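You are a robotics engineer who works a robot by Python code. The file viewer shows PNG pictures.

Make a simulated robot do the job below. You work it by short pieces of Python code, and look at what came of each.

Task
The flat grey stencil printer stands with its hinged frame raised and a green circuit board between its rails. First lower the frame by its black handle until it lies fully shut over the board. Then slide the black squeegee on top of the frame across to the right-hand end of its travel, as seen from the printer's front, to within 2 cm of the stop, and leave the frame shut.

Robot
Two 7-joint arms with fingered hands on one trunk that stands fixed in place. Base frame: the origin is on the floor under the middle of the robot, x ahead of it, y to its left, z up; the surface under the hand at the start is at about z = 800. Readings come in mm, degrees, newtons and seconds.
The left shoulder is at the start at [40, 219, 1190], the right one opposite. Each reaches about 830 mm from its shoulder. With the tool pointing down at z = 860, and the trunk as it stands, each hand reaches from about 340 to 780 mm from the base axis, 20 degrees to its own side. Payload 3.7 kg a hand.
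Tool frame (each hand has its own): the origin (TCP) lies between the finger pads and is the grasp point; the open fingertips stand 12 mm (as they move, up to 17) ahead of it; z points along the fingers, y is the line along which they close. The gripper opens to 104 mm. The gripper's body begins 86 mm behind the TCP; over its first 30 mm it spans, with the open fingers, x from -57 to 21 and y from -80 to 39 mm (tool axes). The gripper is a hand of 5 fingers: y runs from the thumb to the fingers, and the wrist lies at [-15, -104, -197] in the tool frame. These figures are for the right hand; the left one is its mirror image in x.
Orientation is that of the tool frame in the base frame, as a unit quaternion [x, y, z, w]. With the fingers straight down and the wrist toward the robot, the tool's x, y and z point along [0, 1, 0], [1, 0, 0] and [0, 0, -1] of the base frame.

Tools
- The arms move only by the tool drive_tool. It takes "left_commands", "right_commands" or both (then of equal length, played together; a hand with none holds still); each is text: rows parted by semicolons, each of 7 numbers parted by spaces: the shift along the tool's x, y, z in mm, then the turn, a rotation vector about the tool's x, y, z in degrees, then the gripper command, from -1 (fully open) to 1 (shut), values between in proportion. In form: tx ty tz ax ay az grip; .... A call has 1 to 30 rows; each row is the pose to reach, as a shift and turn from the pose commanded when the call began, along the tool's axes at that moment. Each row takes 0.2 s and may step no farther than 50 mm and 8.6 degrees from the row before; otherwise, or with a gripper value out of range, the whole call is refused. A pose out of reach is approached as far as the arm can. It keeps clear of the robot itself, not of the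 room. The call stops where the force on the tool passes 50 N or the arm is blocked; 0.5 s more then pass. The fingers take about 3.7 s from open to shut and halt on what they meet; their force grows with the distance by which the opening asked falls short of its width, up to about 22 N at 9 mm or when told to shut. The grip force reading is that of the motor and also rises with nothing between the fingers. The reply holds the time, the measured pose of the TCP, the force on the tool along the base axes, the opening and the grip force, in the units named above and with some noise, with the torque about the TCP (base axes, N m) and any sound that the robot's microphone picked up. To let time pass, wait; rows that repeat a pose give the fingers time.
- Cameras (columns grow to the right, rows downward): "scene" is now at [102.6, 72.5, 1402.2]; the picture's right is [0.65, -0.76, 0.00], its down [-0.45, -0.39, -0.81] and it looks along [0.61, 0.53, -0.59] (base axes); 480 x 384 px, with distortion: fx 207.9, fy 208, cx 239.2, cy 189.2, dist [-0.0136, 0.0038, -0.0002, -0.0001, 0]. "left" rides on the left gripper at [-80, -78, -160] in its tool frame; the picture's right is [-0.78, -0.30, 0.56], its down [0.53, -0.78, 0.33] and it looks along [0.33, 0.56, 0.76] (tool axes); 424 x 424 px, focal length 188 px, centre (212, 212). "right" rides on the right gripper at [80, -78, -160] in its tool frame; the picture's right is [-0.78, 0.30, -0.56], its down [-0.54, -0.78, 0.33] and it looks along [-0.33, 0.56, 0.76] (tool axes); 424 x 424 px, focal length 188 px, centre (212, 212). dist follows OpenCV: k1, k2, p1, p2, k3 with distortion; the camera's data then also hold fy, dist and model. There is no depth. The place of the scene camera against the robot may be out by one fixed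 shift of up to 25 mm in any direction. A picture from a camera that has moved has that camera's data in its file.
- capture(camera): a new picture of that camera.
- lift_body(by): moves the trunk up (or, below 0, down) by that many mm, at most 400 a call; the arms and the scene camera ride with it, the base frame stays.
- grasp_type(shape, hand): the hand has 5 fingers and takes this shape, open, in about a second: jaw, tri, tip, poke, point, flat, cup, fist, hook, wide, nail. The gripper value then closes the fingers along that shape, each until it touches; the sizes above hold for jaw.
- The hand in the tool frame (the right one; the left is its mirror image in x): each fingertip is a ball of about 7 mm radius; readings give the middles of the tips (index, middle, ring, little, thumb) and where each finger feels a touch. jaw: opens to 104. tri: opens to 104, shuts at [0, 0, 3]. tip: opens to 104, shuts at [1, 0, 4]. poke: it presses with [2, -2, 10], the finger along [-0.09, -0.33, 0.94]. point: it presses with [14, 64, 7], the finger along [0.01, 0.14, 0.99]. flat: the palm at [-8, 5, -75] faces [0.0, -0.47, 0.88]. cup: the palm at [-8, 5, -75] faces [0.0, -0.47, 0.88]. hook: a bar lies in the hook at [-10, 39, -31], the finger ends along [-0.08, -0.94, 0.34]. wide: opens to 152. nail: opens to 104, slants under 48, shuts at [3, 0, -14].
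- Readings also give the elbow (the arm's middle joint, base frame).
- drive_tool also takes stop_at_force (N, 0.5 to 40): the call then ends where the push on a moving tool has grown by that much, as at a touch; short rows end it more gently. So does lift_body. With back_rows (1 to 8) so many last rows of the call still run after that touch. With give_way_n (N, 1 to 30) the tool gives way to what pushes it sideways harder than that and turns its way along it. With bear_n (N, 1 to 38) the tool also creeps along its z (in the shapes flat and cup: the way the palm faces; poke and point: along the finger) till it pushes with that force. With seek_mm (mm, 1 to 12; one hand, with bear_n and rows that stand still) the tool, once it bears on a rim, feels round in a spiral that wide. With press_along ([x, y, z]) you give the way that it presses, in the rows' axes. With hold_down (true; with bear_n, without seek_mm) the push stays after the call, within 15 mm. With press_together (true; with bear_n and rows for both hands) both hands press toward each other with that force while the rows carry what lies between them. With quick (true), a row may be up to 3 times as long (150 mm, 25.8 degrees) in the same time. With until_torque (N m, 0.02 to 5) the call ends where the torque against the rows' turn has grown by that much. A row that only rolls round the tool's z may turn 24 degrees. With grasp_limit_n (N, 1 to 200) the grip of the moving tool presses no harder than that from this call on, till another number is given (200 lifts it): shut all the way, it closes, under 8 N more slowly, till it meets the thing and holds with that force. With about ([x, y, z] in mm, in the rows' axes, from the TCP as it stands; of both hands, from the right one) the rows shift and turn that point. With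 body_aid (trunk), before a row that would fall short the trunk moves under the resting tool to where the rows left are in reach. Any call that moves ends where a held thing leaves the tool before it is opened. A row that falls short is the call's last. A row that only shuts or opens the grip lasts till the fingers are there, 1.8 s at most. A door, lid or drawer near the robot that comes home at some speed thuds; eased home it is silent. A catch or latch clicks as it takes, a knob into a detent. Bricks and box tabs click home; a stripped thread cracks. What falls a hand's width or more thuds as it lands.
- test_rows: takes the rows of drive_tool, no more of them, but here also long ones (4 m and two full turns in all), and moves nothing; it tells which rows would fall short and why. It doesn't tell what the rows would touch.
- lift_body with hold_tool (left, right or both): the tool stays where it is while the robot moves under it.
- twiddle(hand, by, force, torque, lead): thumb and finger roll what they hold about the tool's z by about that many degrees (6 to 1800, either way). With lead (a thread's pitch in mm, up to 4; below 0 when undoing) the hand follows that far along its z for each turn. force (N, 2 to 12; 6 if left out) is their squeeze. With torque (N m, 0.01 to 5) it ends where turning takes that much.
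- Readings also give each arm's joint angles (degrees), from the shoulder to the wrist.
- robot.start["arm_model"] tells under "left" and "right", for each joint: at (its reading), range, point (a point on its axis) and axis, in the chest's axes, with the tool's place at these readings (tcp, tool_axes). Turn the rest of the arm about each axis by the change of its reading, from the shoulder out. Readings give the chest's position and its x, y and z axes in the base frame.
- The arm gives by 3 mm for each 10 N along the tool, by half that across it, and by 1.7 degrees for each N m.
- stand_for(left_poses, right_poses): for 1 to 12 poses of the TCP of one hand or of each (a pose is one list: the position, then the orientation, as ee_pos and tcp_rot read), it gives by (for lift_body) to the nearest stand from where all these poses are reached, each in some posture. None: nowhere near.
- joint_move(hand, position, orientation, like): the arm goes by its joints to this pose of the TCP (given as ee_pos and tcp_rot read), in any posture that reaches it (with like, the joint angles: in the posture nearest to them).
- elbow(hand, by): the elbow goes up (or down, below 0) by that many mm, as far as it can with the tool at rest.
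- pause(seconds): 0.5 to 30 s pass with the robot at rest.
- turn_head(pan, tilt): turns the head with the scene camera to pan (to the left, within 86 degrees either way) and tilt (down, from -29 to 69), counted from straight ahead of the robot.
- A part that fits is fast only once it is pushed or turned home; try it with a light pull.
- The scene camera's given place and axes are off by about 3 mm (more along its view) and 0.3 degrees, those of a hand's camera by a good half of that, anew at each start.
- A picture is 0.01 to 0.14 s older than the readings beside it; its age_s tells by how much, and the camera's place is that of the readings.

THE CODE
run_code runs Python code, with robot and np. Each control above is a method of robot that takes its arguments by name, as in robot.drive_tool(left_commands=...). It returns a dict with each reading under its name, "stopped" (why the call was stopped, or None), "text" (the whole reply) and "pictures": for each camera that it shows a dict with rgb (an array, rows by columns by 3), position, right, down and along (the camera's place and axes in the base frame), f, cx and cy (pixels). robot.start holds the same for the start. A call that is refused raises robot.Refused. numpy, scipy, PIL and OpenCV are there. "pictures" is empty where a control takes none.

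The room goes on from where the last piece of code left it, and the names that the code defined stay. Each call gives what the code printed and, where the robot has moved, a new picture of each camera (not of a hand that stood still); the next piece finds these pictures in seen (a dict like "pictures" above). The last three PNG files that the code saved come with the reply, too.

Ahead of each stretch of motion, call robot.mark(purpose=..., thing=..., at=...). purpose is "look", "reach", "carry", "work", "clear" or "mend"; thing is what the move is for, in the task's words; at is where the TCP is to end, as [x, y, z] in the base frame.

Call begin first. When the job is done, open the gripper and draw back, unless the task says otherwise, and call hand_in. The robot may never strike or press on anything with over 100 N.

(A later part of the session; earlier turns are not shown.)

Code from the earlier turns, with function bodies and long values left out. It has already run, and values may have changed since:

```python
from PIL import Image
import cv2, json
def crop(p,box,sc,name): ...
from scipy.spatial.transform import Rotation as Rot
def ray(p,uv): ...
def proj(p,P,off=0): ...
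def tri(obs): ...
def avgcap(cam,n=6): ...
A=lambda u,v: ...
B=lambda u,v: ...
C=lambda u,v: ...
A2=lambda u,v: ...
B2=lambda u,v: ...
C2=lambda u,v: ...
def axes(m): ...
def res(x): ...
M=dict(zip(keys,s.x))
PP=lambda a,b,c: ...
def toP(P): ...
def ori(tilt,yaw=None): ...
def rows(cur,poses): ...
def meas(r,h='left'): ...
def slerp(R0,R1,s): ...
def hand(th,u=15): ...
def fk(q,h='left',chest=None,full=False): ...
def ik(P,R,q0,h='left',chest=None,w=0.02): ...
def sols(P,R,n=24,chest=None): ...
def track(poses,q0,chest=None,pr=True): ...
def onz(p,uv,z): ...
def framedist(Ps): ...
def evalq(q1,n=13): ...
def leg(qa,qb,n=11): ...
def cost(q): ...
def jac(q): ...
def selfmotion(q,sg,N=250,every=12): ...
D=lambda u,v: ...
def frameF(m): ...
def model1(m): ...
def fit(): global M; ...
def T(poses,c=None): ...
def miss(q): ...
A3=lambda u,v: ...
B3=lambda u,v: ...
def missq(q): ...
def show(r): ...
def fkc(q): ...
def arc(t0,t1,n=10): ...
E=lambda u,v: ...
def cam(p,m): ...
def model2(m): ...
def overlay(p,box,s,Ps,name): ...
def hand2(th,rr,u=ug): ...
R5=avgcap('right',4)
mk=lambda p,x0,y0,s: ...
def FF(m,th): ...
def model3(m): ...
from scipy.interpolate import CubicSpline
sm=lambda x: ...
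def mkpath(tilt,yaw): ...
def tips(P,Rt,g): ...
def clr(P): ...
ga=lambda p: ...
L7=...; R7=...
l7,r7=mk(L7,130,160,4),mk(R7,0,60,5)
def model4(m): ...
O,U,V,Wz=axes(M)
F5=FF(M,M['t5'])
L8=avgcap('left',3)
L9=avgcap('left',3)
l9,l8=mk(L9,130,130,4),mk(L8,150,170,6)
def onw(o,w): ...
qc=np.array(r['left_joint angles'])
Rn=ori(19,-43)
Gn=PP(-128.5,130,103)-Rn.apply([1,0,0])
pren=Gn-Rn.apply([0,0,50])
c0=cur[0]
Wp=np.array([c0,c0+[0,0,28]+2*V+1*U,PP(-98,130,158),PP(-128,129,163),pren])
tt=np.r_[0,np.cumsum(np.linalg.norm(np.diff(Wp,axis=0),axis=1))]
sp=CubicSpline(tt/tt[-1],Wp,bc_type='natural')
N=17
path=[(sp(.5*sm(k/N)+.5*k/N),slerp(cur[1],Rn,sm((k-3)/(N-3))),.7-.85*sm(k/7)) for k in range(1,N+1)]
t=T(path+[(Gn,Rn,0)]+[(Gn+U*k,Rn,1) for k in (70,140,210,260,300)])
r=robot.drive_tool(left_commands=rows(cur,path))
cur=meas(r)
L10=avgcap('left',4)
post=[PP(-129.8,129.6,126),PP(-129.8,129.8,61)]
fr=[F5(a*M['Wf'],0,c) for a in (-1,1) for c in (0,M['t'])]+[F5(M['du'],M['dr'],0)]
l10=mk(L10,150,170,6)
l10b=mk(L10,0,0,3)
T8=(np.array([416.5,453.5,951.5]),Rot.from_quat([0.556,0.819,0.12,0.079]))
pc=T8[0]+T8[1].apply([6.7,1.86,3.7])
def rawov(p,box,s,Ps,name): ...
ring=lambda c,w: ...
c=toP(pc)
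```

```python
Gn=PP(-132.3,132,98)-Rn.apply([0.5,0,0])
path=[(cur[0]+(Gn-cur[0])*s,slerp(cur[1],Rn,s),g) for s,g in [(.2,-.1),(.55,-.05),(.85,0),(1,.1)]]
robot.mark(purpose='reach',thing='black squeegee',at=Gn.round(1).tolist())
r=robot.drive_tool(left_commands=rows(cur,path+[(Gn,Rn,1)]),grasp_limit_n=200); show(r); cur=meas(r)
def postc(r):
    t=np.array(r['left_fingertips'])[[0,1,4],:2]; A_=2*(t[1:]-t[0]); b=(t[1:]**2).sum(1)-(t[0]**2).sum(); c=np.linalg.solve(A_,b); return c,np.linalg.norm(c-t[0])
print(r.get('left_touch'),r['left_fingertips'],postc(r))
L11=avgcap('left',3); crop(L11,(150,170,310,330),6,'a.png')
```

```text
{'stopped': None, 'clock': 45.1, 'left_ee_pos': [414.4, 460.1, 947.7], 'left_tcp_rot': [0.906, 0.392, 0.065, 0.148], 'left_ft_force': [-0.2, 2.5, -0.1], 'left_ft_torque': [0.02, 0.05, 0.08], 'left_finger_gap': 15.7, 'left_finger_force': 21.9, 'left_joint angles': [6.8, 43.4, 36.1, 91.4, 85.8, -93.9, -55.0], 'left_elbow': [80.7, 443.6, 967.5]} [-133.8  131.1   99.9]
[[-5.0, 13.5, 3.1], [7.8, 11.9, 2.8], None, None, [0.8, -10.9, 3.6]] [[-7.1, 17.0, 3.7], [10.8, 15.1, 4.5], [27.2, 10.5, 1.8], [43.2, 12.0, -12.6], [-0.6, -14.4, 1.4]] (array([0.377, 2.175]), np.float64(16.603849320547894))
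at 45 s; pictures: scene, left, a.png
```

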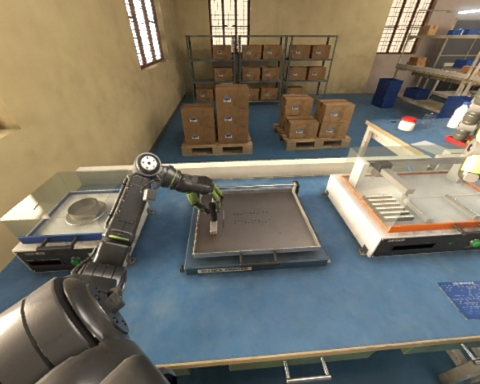

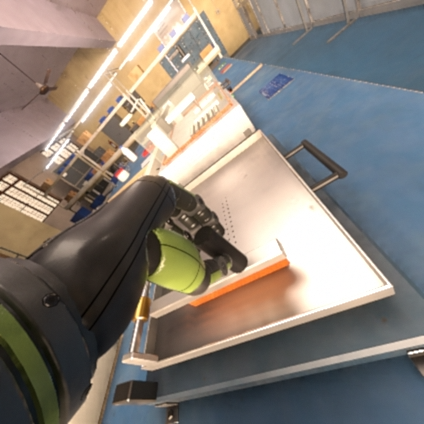

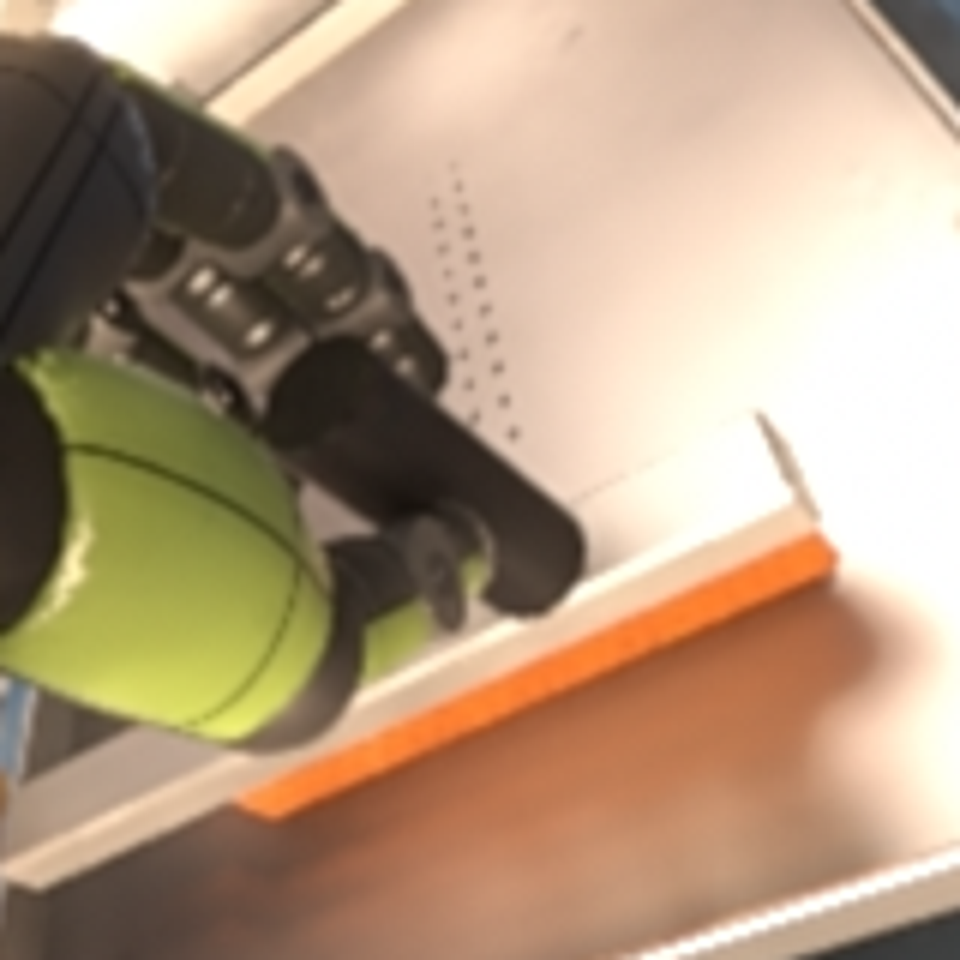

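```python
FU=lambda r:(np.array(r['left_ft_force'])@np.array([U,V,Wz]).T).round(1)
cmd=(Gn,Rn); ds=np.cumsum([2,4]+[5]*7); path=[(Gn+U*d,Rn,1) for d in ds]
robot.mark(purpose='work',thing='black squeegee, slid to the right-hand stop',at=(Gn+U*263).round(1).tolist())
r=robot.drive_tool(left_commands=rows(cmd,path),stop_at_force=16); show(r); print(FU(r),r.get('left_touch'),r['left_fingertips'],postc(r))
c,rad=postc(r)
if r['stopped'] is None and abs(c[0])<3.5 and abs(rad-17)<2.5:
    cmd=path[-1][:2]; ds=ds[-1]+np.cumsum([3,6,9]+[12]*12+[9,7,5]); path=[(Gn+U*d,Rn,1) for d in ds]
    r=robot.drive_tool(left_commands=rows(cmd,path)); show(r); print(FU(r),r.get('left_touch'),r['left_fingertips'],postc(r)); cmd=path[-1][:2]
cur=meas(r)
L12=avgcap('left',3); R12=avgcap('right',3); R12['which']='r'; crop(L12,(110,130,380,400),4,'a.png'); crop(R12,(0,60,170,260),5,'b.png')
```

```text
{'stopped': None, 'clock': 47.3, 'left_ee_pos': [442.1, 432.6, 948.0], 'left_tcp_rot': [0.906, 0.392, 0.063, 0.146], 'left_ft_force': [-3.5, 2.2, 0.5], 'left_ft_torque': [0.05, 0.11, 0.05], 'left_finger_gap': 15.7, 'left_finger_force': 22.2, 'left_joint angles': [11.1, 42.1, 29.4, 92.5, 82.9, -90.7, -51.5], 'left_elbow': [101.4, 439.7, 963.2]} [-94.7 131.3 100.2]
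[-4.  -0.9  0.5] [[-4.4, 11.2, 2.9], [8.2, 11.3, 3.2], None, None, [0.4, -11.4, 3.5]] [[-5.7, 16.3, 4.2], [11.5, 14.1, 4.0], [27.2, 10.5, 1.8], [43.2, 12.0, -12.6], [0.4, -16.1, 1.4]] (array([1.058, 0.798]), np.float64(16.91089353152559))
{'stopped': None, 'clock': 51.4, 'left_ee_pos': [573.1, 301.5, 948.1], 'left_tcp_rot': [0.906, 0.391, 0.064, 0.146], 'left_ft_force': [-3.6, 1.6, 1.4], 'left_ft_torque': [0.08, 0.13, 0.01], 'left_finger_gap': 15.8, 'left_finger_force': 22.0, 'left_joint angles': [33.2, 30.4, 4.0, 85.0, 66.3, -80.6, -42.2], 'left_elbow': [206.0, 383.0, 970.9]} [ 90.6 131.1 100.3]
[-3.7 -1.4  1.4] [[-4.0, 13.3, 2.6], [9.4, 11.1, 2.7], None, None, [1.4, -11.1, 3.9]] [[-4.9, 15.4, 4.0], [11.7, 15.4, 3.8], [27.2, 10.5, 1.8], [43.2, 12.0, -12.6], [0.4, -16.1, 1.4]] (array([3.4  , 0.601]), np.float64(16.96794645065603))
at 51 s; pictures: scene, left, a.png, b.png
```

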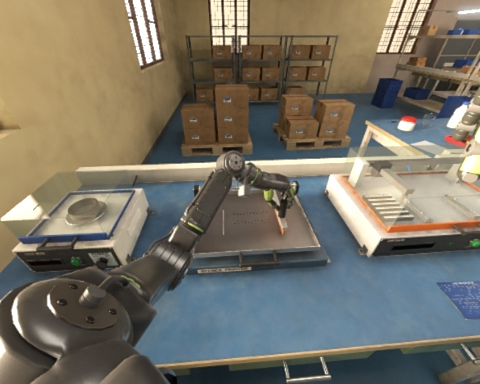

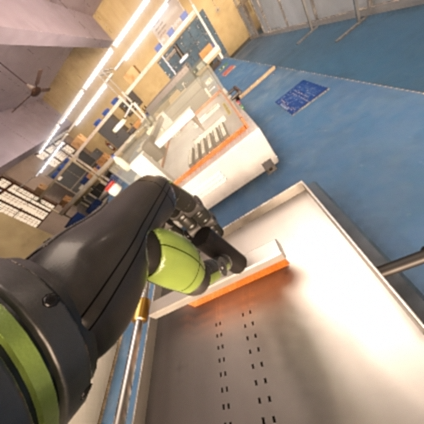

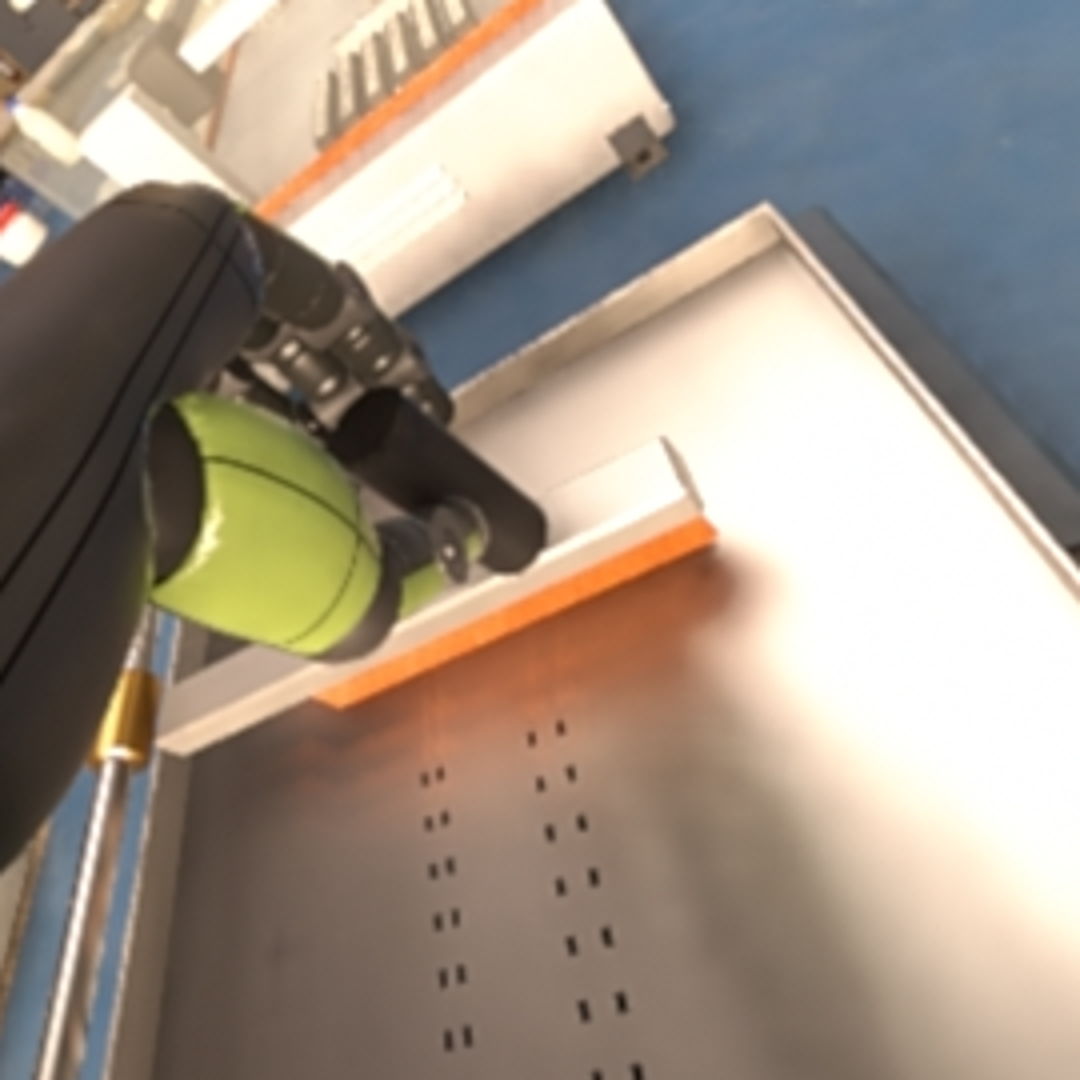

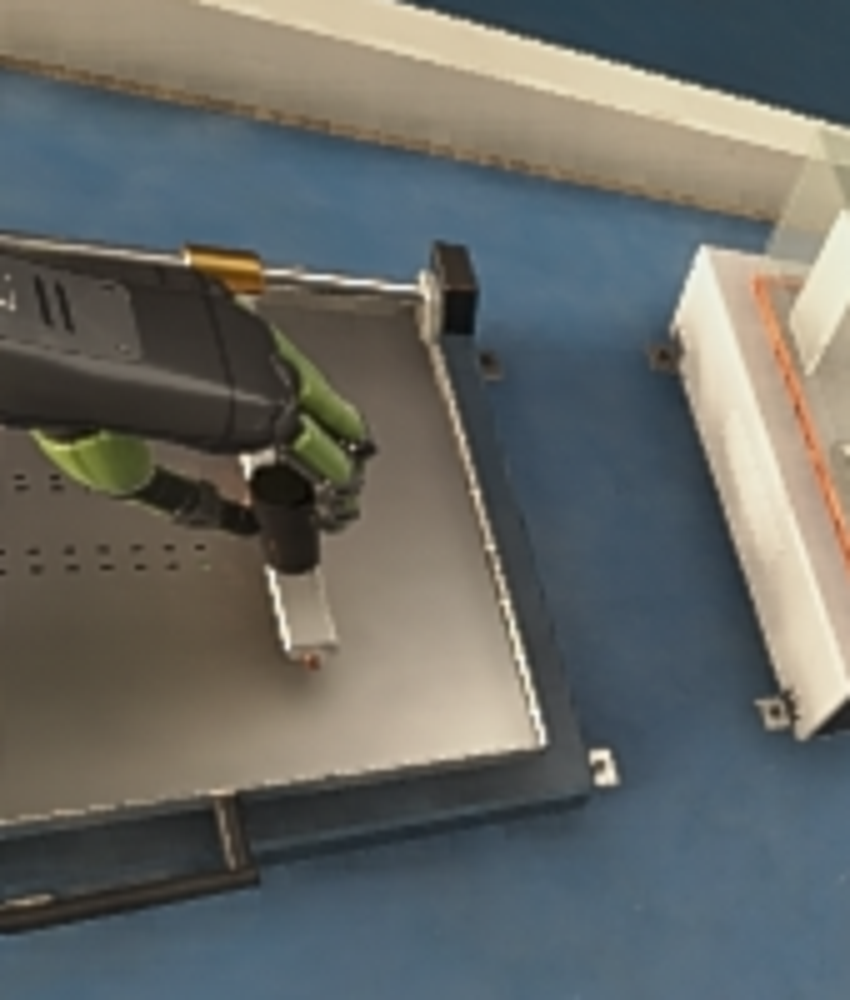

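```python
ds=np.cumsum([3]+[4.5]*18); path=[(cmd[0]+U*d+V*min(1.5,d*.1),Rn,1) for d in ds]; print(T(path,cmd))
r=robot.drive_tool(left_commands=rows(cmd,path),stop_at_force=10); print(r['text']); print(toP(r['left_ee_pos']),FU(r),postc(r)); cur=meas(r)
L13=avgcap('left',3); R13=avgcap('right',4); R13['which']='r'; crop(L13,(110,130,380,400),4,'a.png'); crop(R13,(0,80,140,240),7,'b.png')
```

```text
every row is in reach
clock: 53.8
left_ee_pos: [592.4, 282.4, 948.7]
left_tcp_rot: [0.905, 0.395, 0.062, 0.143]
left_ft_force: [-6.9, 5.2, 1.3]
left_ft_torque: [0.13, 0.1, 0.05]
left_finger_gap: 15.3
left_finger_force: 21.9
left_shape: jaw
left_fingertips: [[-5.8, 15.0, 3.8], [11.3, 13.5, 3.9], [27.2, 10.5, 1.8], [43.2, 12.0, -12.6], [-1.1, -16.4, 3.1]]
left_touch: [[-5.0, 10.1, 2.3], [7.7, 9.6, 2.6], -, -, [0.7, -13.2, 4.6]]
left_joint angles: [36.8, 28.1, 0.7, 81.9, 63.4, -79.1, -41.0]
left_elbow: [222.9, 370.7, 977.1]
right_ee_pos: [424.3, 23.2, 1286.4]
right_tcp_rot: [0.707, 0.707, -0.001, 0.001]
right_ft_force: [-0.2, -0.2, 0.3]
right_ft_torque: [0.01, 0.0, -0.02]
right_finger_gap: 103.7
right_finger_force: 0.1
right_shape: jaw
right_fingertips: [[6.2, 57.5, 3.3], [-11.1, 58.7, 4.4], [-28.0, 58.8, 0.0], [-43.2, 56.7, -19.0], [-0.4, -59.5, 2.2]]
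right_joint angles: [138.0, 13.3, -91.8, 88.5, -79.3, 90.9, -104.9]
right_elbow: [250.4, -273.1, 1420.3]
left joints allow a turn about the tool's z of: [80.0, -210.0]
trunk travel left (down, up): [-424.0, 47.0]
chest position: [2.3, 1.4, 1187.1]
chest axes: [[1.0, -0.0001, -0.0007], [0.0001, 1.0, -0.0023], [0.0007, 0.0023, 1.0]]
head pan, tilt: [40.8, 36.0]
stopped in row 9 (left hand): the force on the tool changed by as much as was asked; the commanded pose now lies on the row's line, as far along as the tool got
[117.766 131.222 100.871] [-8.6 -1.2  1.3] (array([1.504, 0.041]), np.float64(16.64634493834313))
at 54 s; pictures: scene, left, a.png, b.png
```

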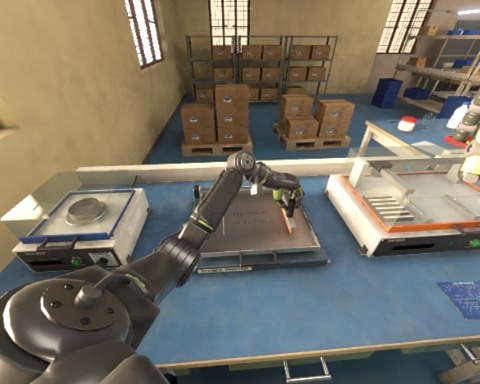

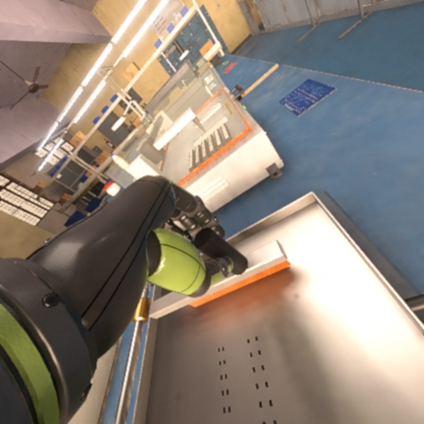

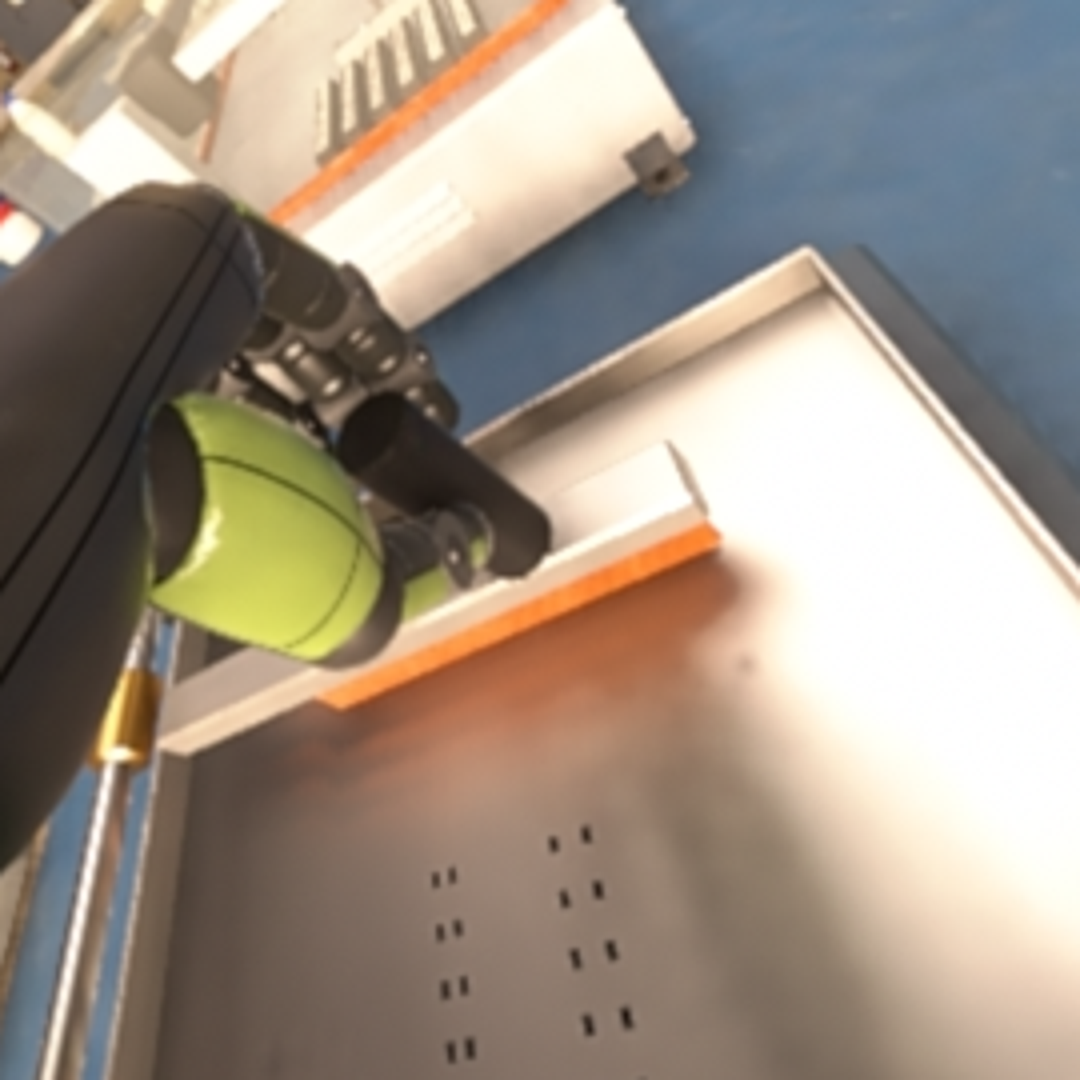

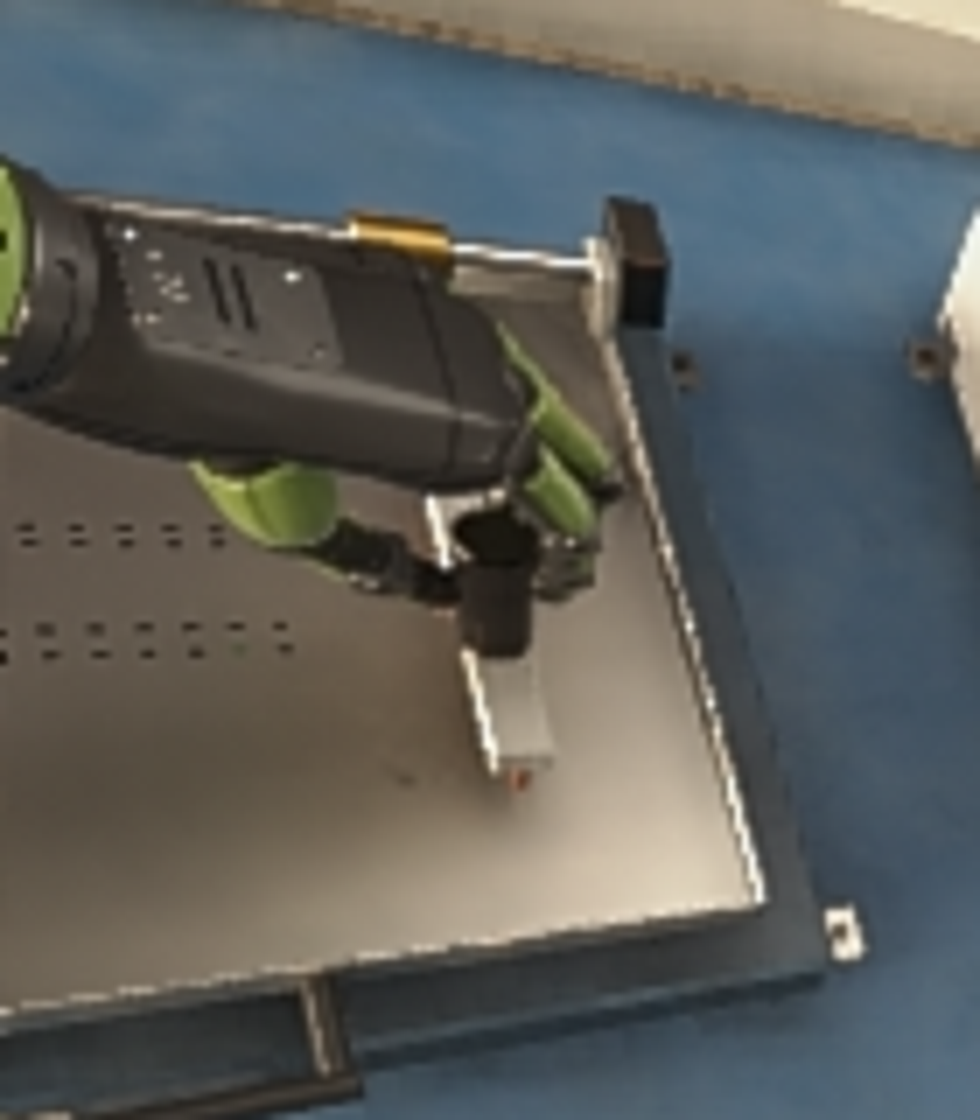

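```python
path=[(cur[0]+U*d,cur[1],1) for d in (1,2.2,3.4,4.6,5.8,7)]
r=robot.drive_tool(left_commands=rows(cur,path),stop_at_force=14); show(r); print(FU(r),postc(r),r['left_fingertips']); cur=meas(r)
R14=avgcap('right',4); R14['which']='r'; crop(R14,(0,80,140,240),7,'b.png')
def bush(p):
    im=p['rgb'][100:130,20:90].astype(float); wgt=np.clip(im[...,0]-im[...,2]-45,0,40); ys,xs=np.mgrid[100:130,20:90]
    return onw((p,np.array([(xs*wgt).sum(),(ys*wgt).sum()])/wgt.sum()),58)
print(bush(R12),bush(R13),bush(R14))
```

```text
{'stopped': None, 'clock': 55.1, 'left_ee_pos': [593.9, 282.1, 947.8], 'left_tcp_rot': [0.906, 0.393, 0.064, 0.145], 'left_ft_force': [-14.5, 10.1, 2.7], 'left_ft_torque': [0.25, 0.25, 0.04], 'left_finger_gap': 14.2, 'left_finger_force': 21.9, 'left_joint angles': [37.2, 27.8, 0.4, 81.4, 63.3, -78.8, -41.5], 'left_elbow': [225.6, 368.3, 975.5]} [119.  132.1 100. ]
[-17.4  -3.1   2.7] (array([ 0.802, -2.459]), np.float64(16.972133599878127)) [[-5.5, 13.3, 3.6], [10.6, 11.4, 3.5], [27.2, 10.5, 1.8], [43.2, 12.0, -12.6], [-1.3, -19.3, 3.8]]
[ 97.045 302.054  58.   ] [121.543 306.036  58.   ] [123.861 308.704  58.   ]
at 55 s; pictures: scene, b.png
```

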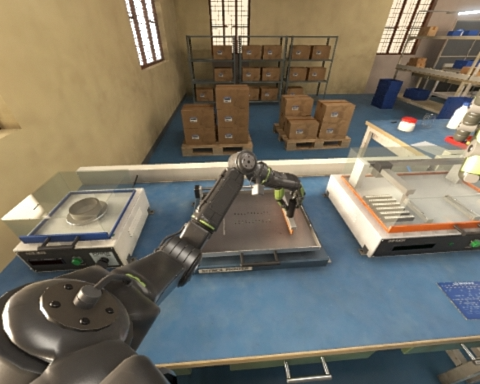

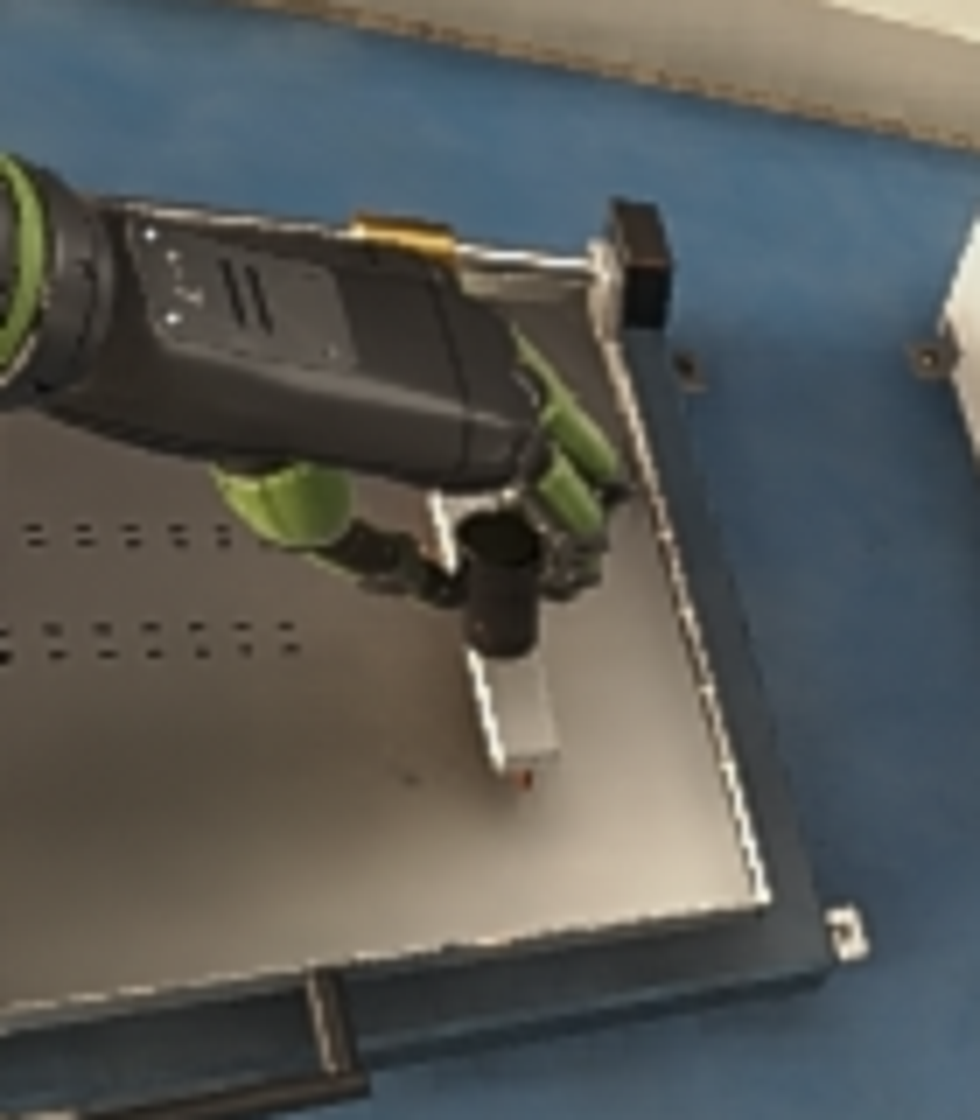

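```python
cmd=path[-1][:2]; Pr=cmd[0]-U*7.5; up=Pr-cmd[1].apply([0,0,55]); end=PP(50,60,255)
Wp=np.array([Pr,Pr-cmd[1].apply([0,0,25]),up,end]); tt=np.r_[0,np.cumsum(np.linalg.norm(np.diff(Wp,axis=0),axis=1))]; sp=CubicSpline(tt/tt[-1],Wp,bc_type='natural'); N=11
path=[(Pr,cmd[1],1),(Pr,cmd[1],0)]+[(sp(sm(k/N)),cmd[1],-sm(k/8)) for k in range(1,N+1)]
t=T(path,cmd); print(t); assert t.startswith('every')
robot.mark(purpose='clear',thing='black squeegee',at=end.round(1).tolist())
r=robot.drive_tool(left_commands=rows(cmd,path)); show(r); cur=meas(r)
L15=avgcap('left',4); S15=avgcap('scene',4); R15=avgcap('right',6); R15['which']='r'
crop(R15,(0,80,140,240),7,'a.png'); crop(S15,(0,120,480,340),3,'b.png'); crop(L15,(120,130,424,424),4,'c.png')
def shift(a,b,box):
    g=lambda p:cv2.cvtColor(p['rgb'],cv2.COLOR_RGB2GRAY).astype(np.float32)
    x0,y0,x1,y1=box; Wm=np.array([[1,0,x0],[0,1,y0]],np.float32); _,Wm=cv2.findTransformECC(g(a)[y0:y1,x0:x1],g(b),Wm,cv2.MOTION_TRANSLATION,(3,100,1e-5),None,1); return Wm[:,2]-[x0,y0]
for nm,a in [('pressed shut',R5),('after release',R7),('at stop',R13)]:
    print(nm,'foot',shift(a,R15,(114,206,128,226)),'corner',shift(a,R15,(98,198,113,215)),'handle',shift(a,R15,(42,222,57,241)),'hinge',shift(a,R15,(84,104,100,130)))
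print('bushing',shift(R13,R15,(48,106,68,114)))
```

```text
every row is in reach
{'stopped': None, 'clock': 58.9, 'left_ee_pos': [493.4, 279.7, 1101.4], 'left_tcp_rot': [0.905, 0.391, 0.067, 0.151], 'left_ft_force': [0.1, -0.4, -0.3], 'left_ft_torque': [-0.01, -0.02, -0.01], 'left_finger_gap': 103.8, 'left_finger_force': 0.0, 'left_joint angles': [41.0, 36.4, 7.9, 107.7, 72.5, -97.8, -17.3], 'left_elbow': [218.2, 412.1, 1011.7]} [ 49.6  59.3 253.6]
pressed shut foot [0.251 0.033] corner [0.296 0.076] handle [0.452 0.323] hinge [0.328 0.109]
after release foot [ 0.01  -0.106] corner [ 0.188 -0.035] handle [-0.022 -0.256] hinge [0.135 0.003]
at stop foot [0.089 0.055] corner [0.114 0.1  ] handle [0.069 0.132] hinge [0.131 0.181]
bushing [-2.182  0.215]
at 59 s; pictures: scene, left, a.png, b.png, c.png
```

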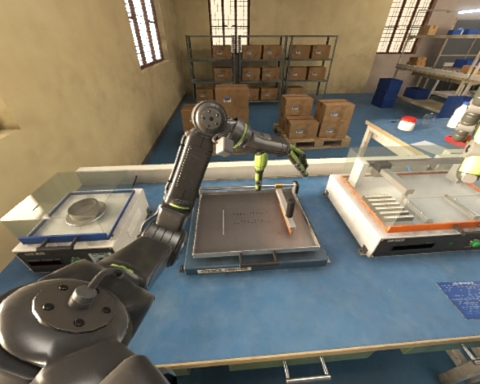

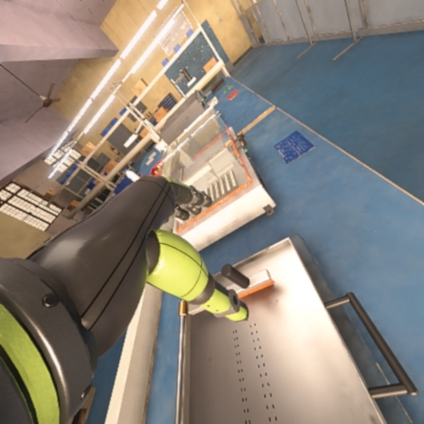

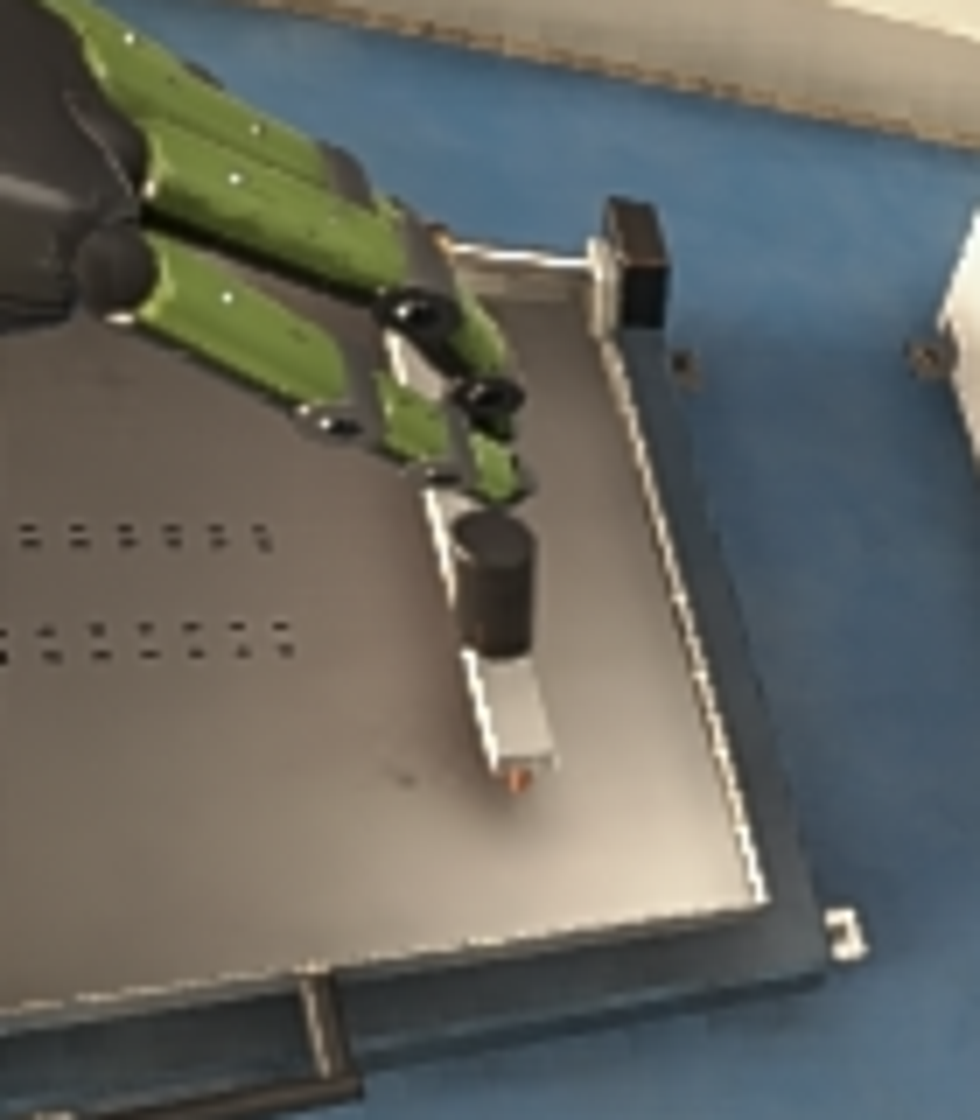

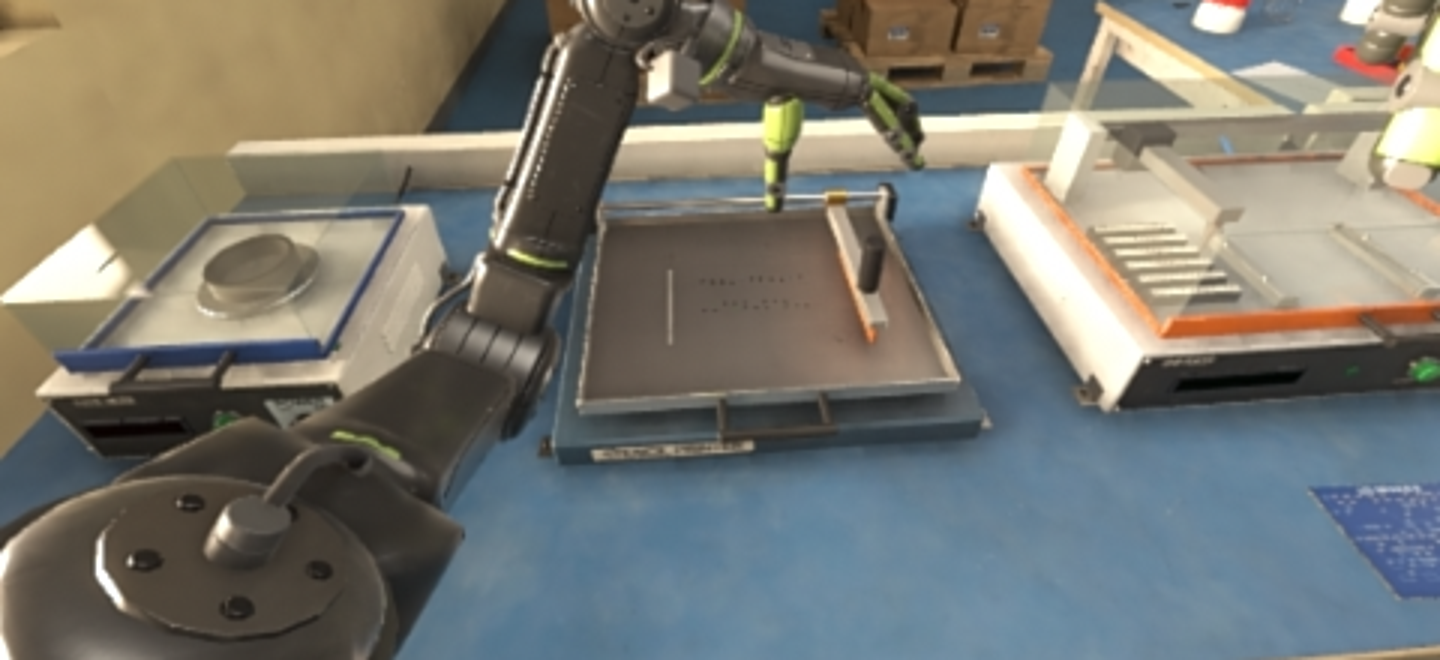

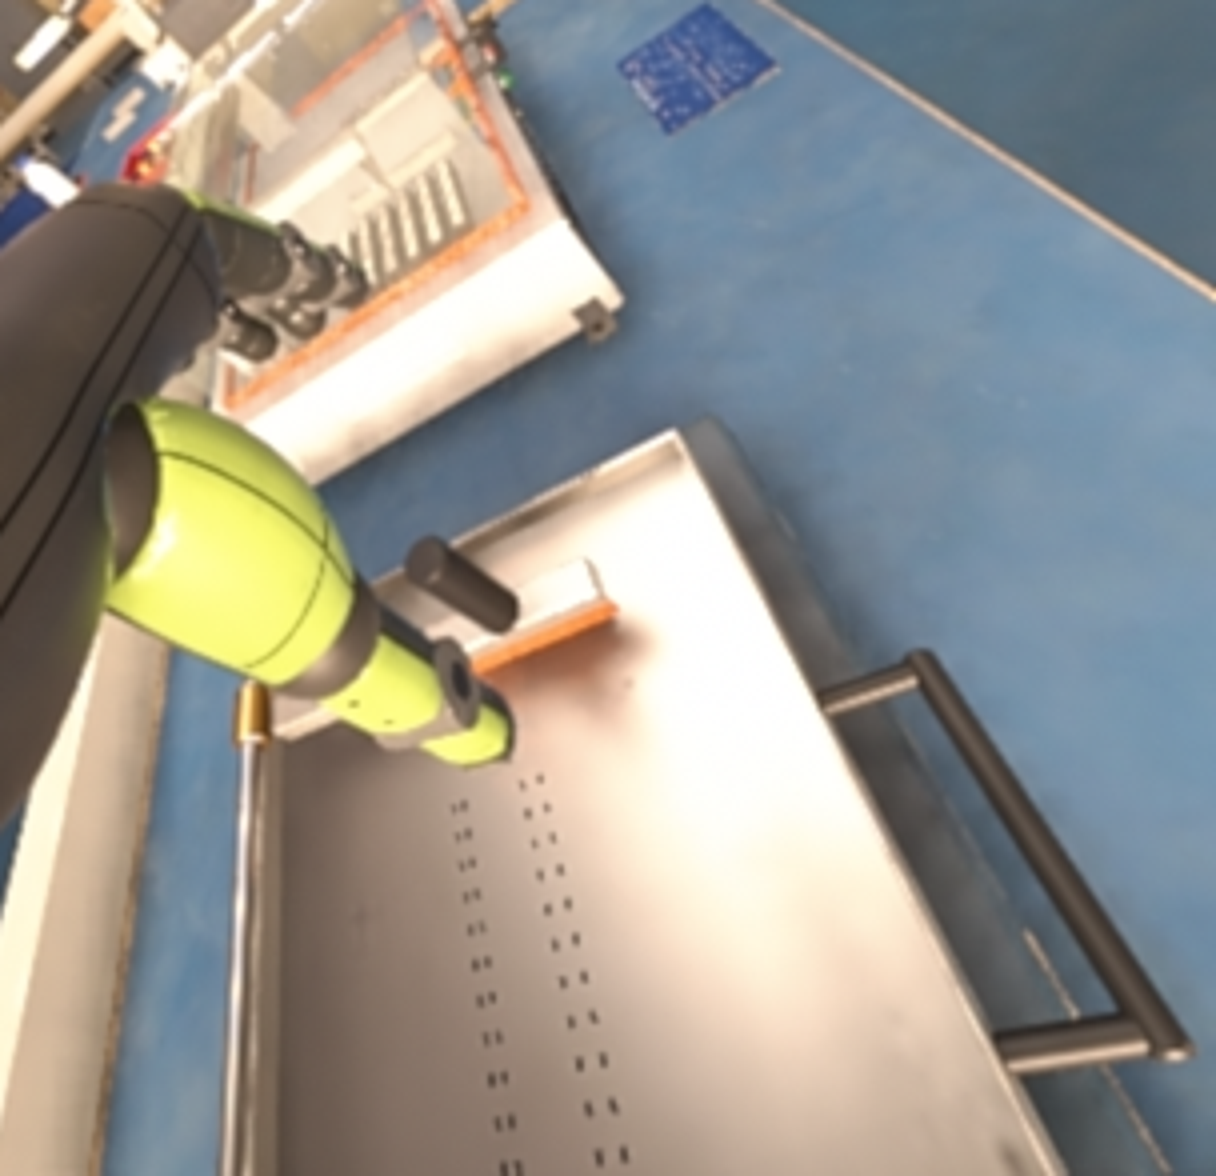

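Request:
hand_in()

```text
Handed in.
```

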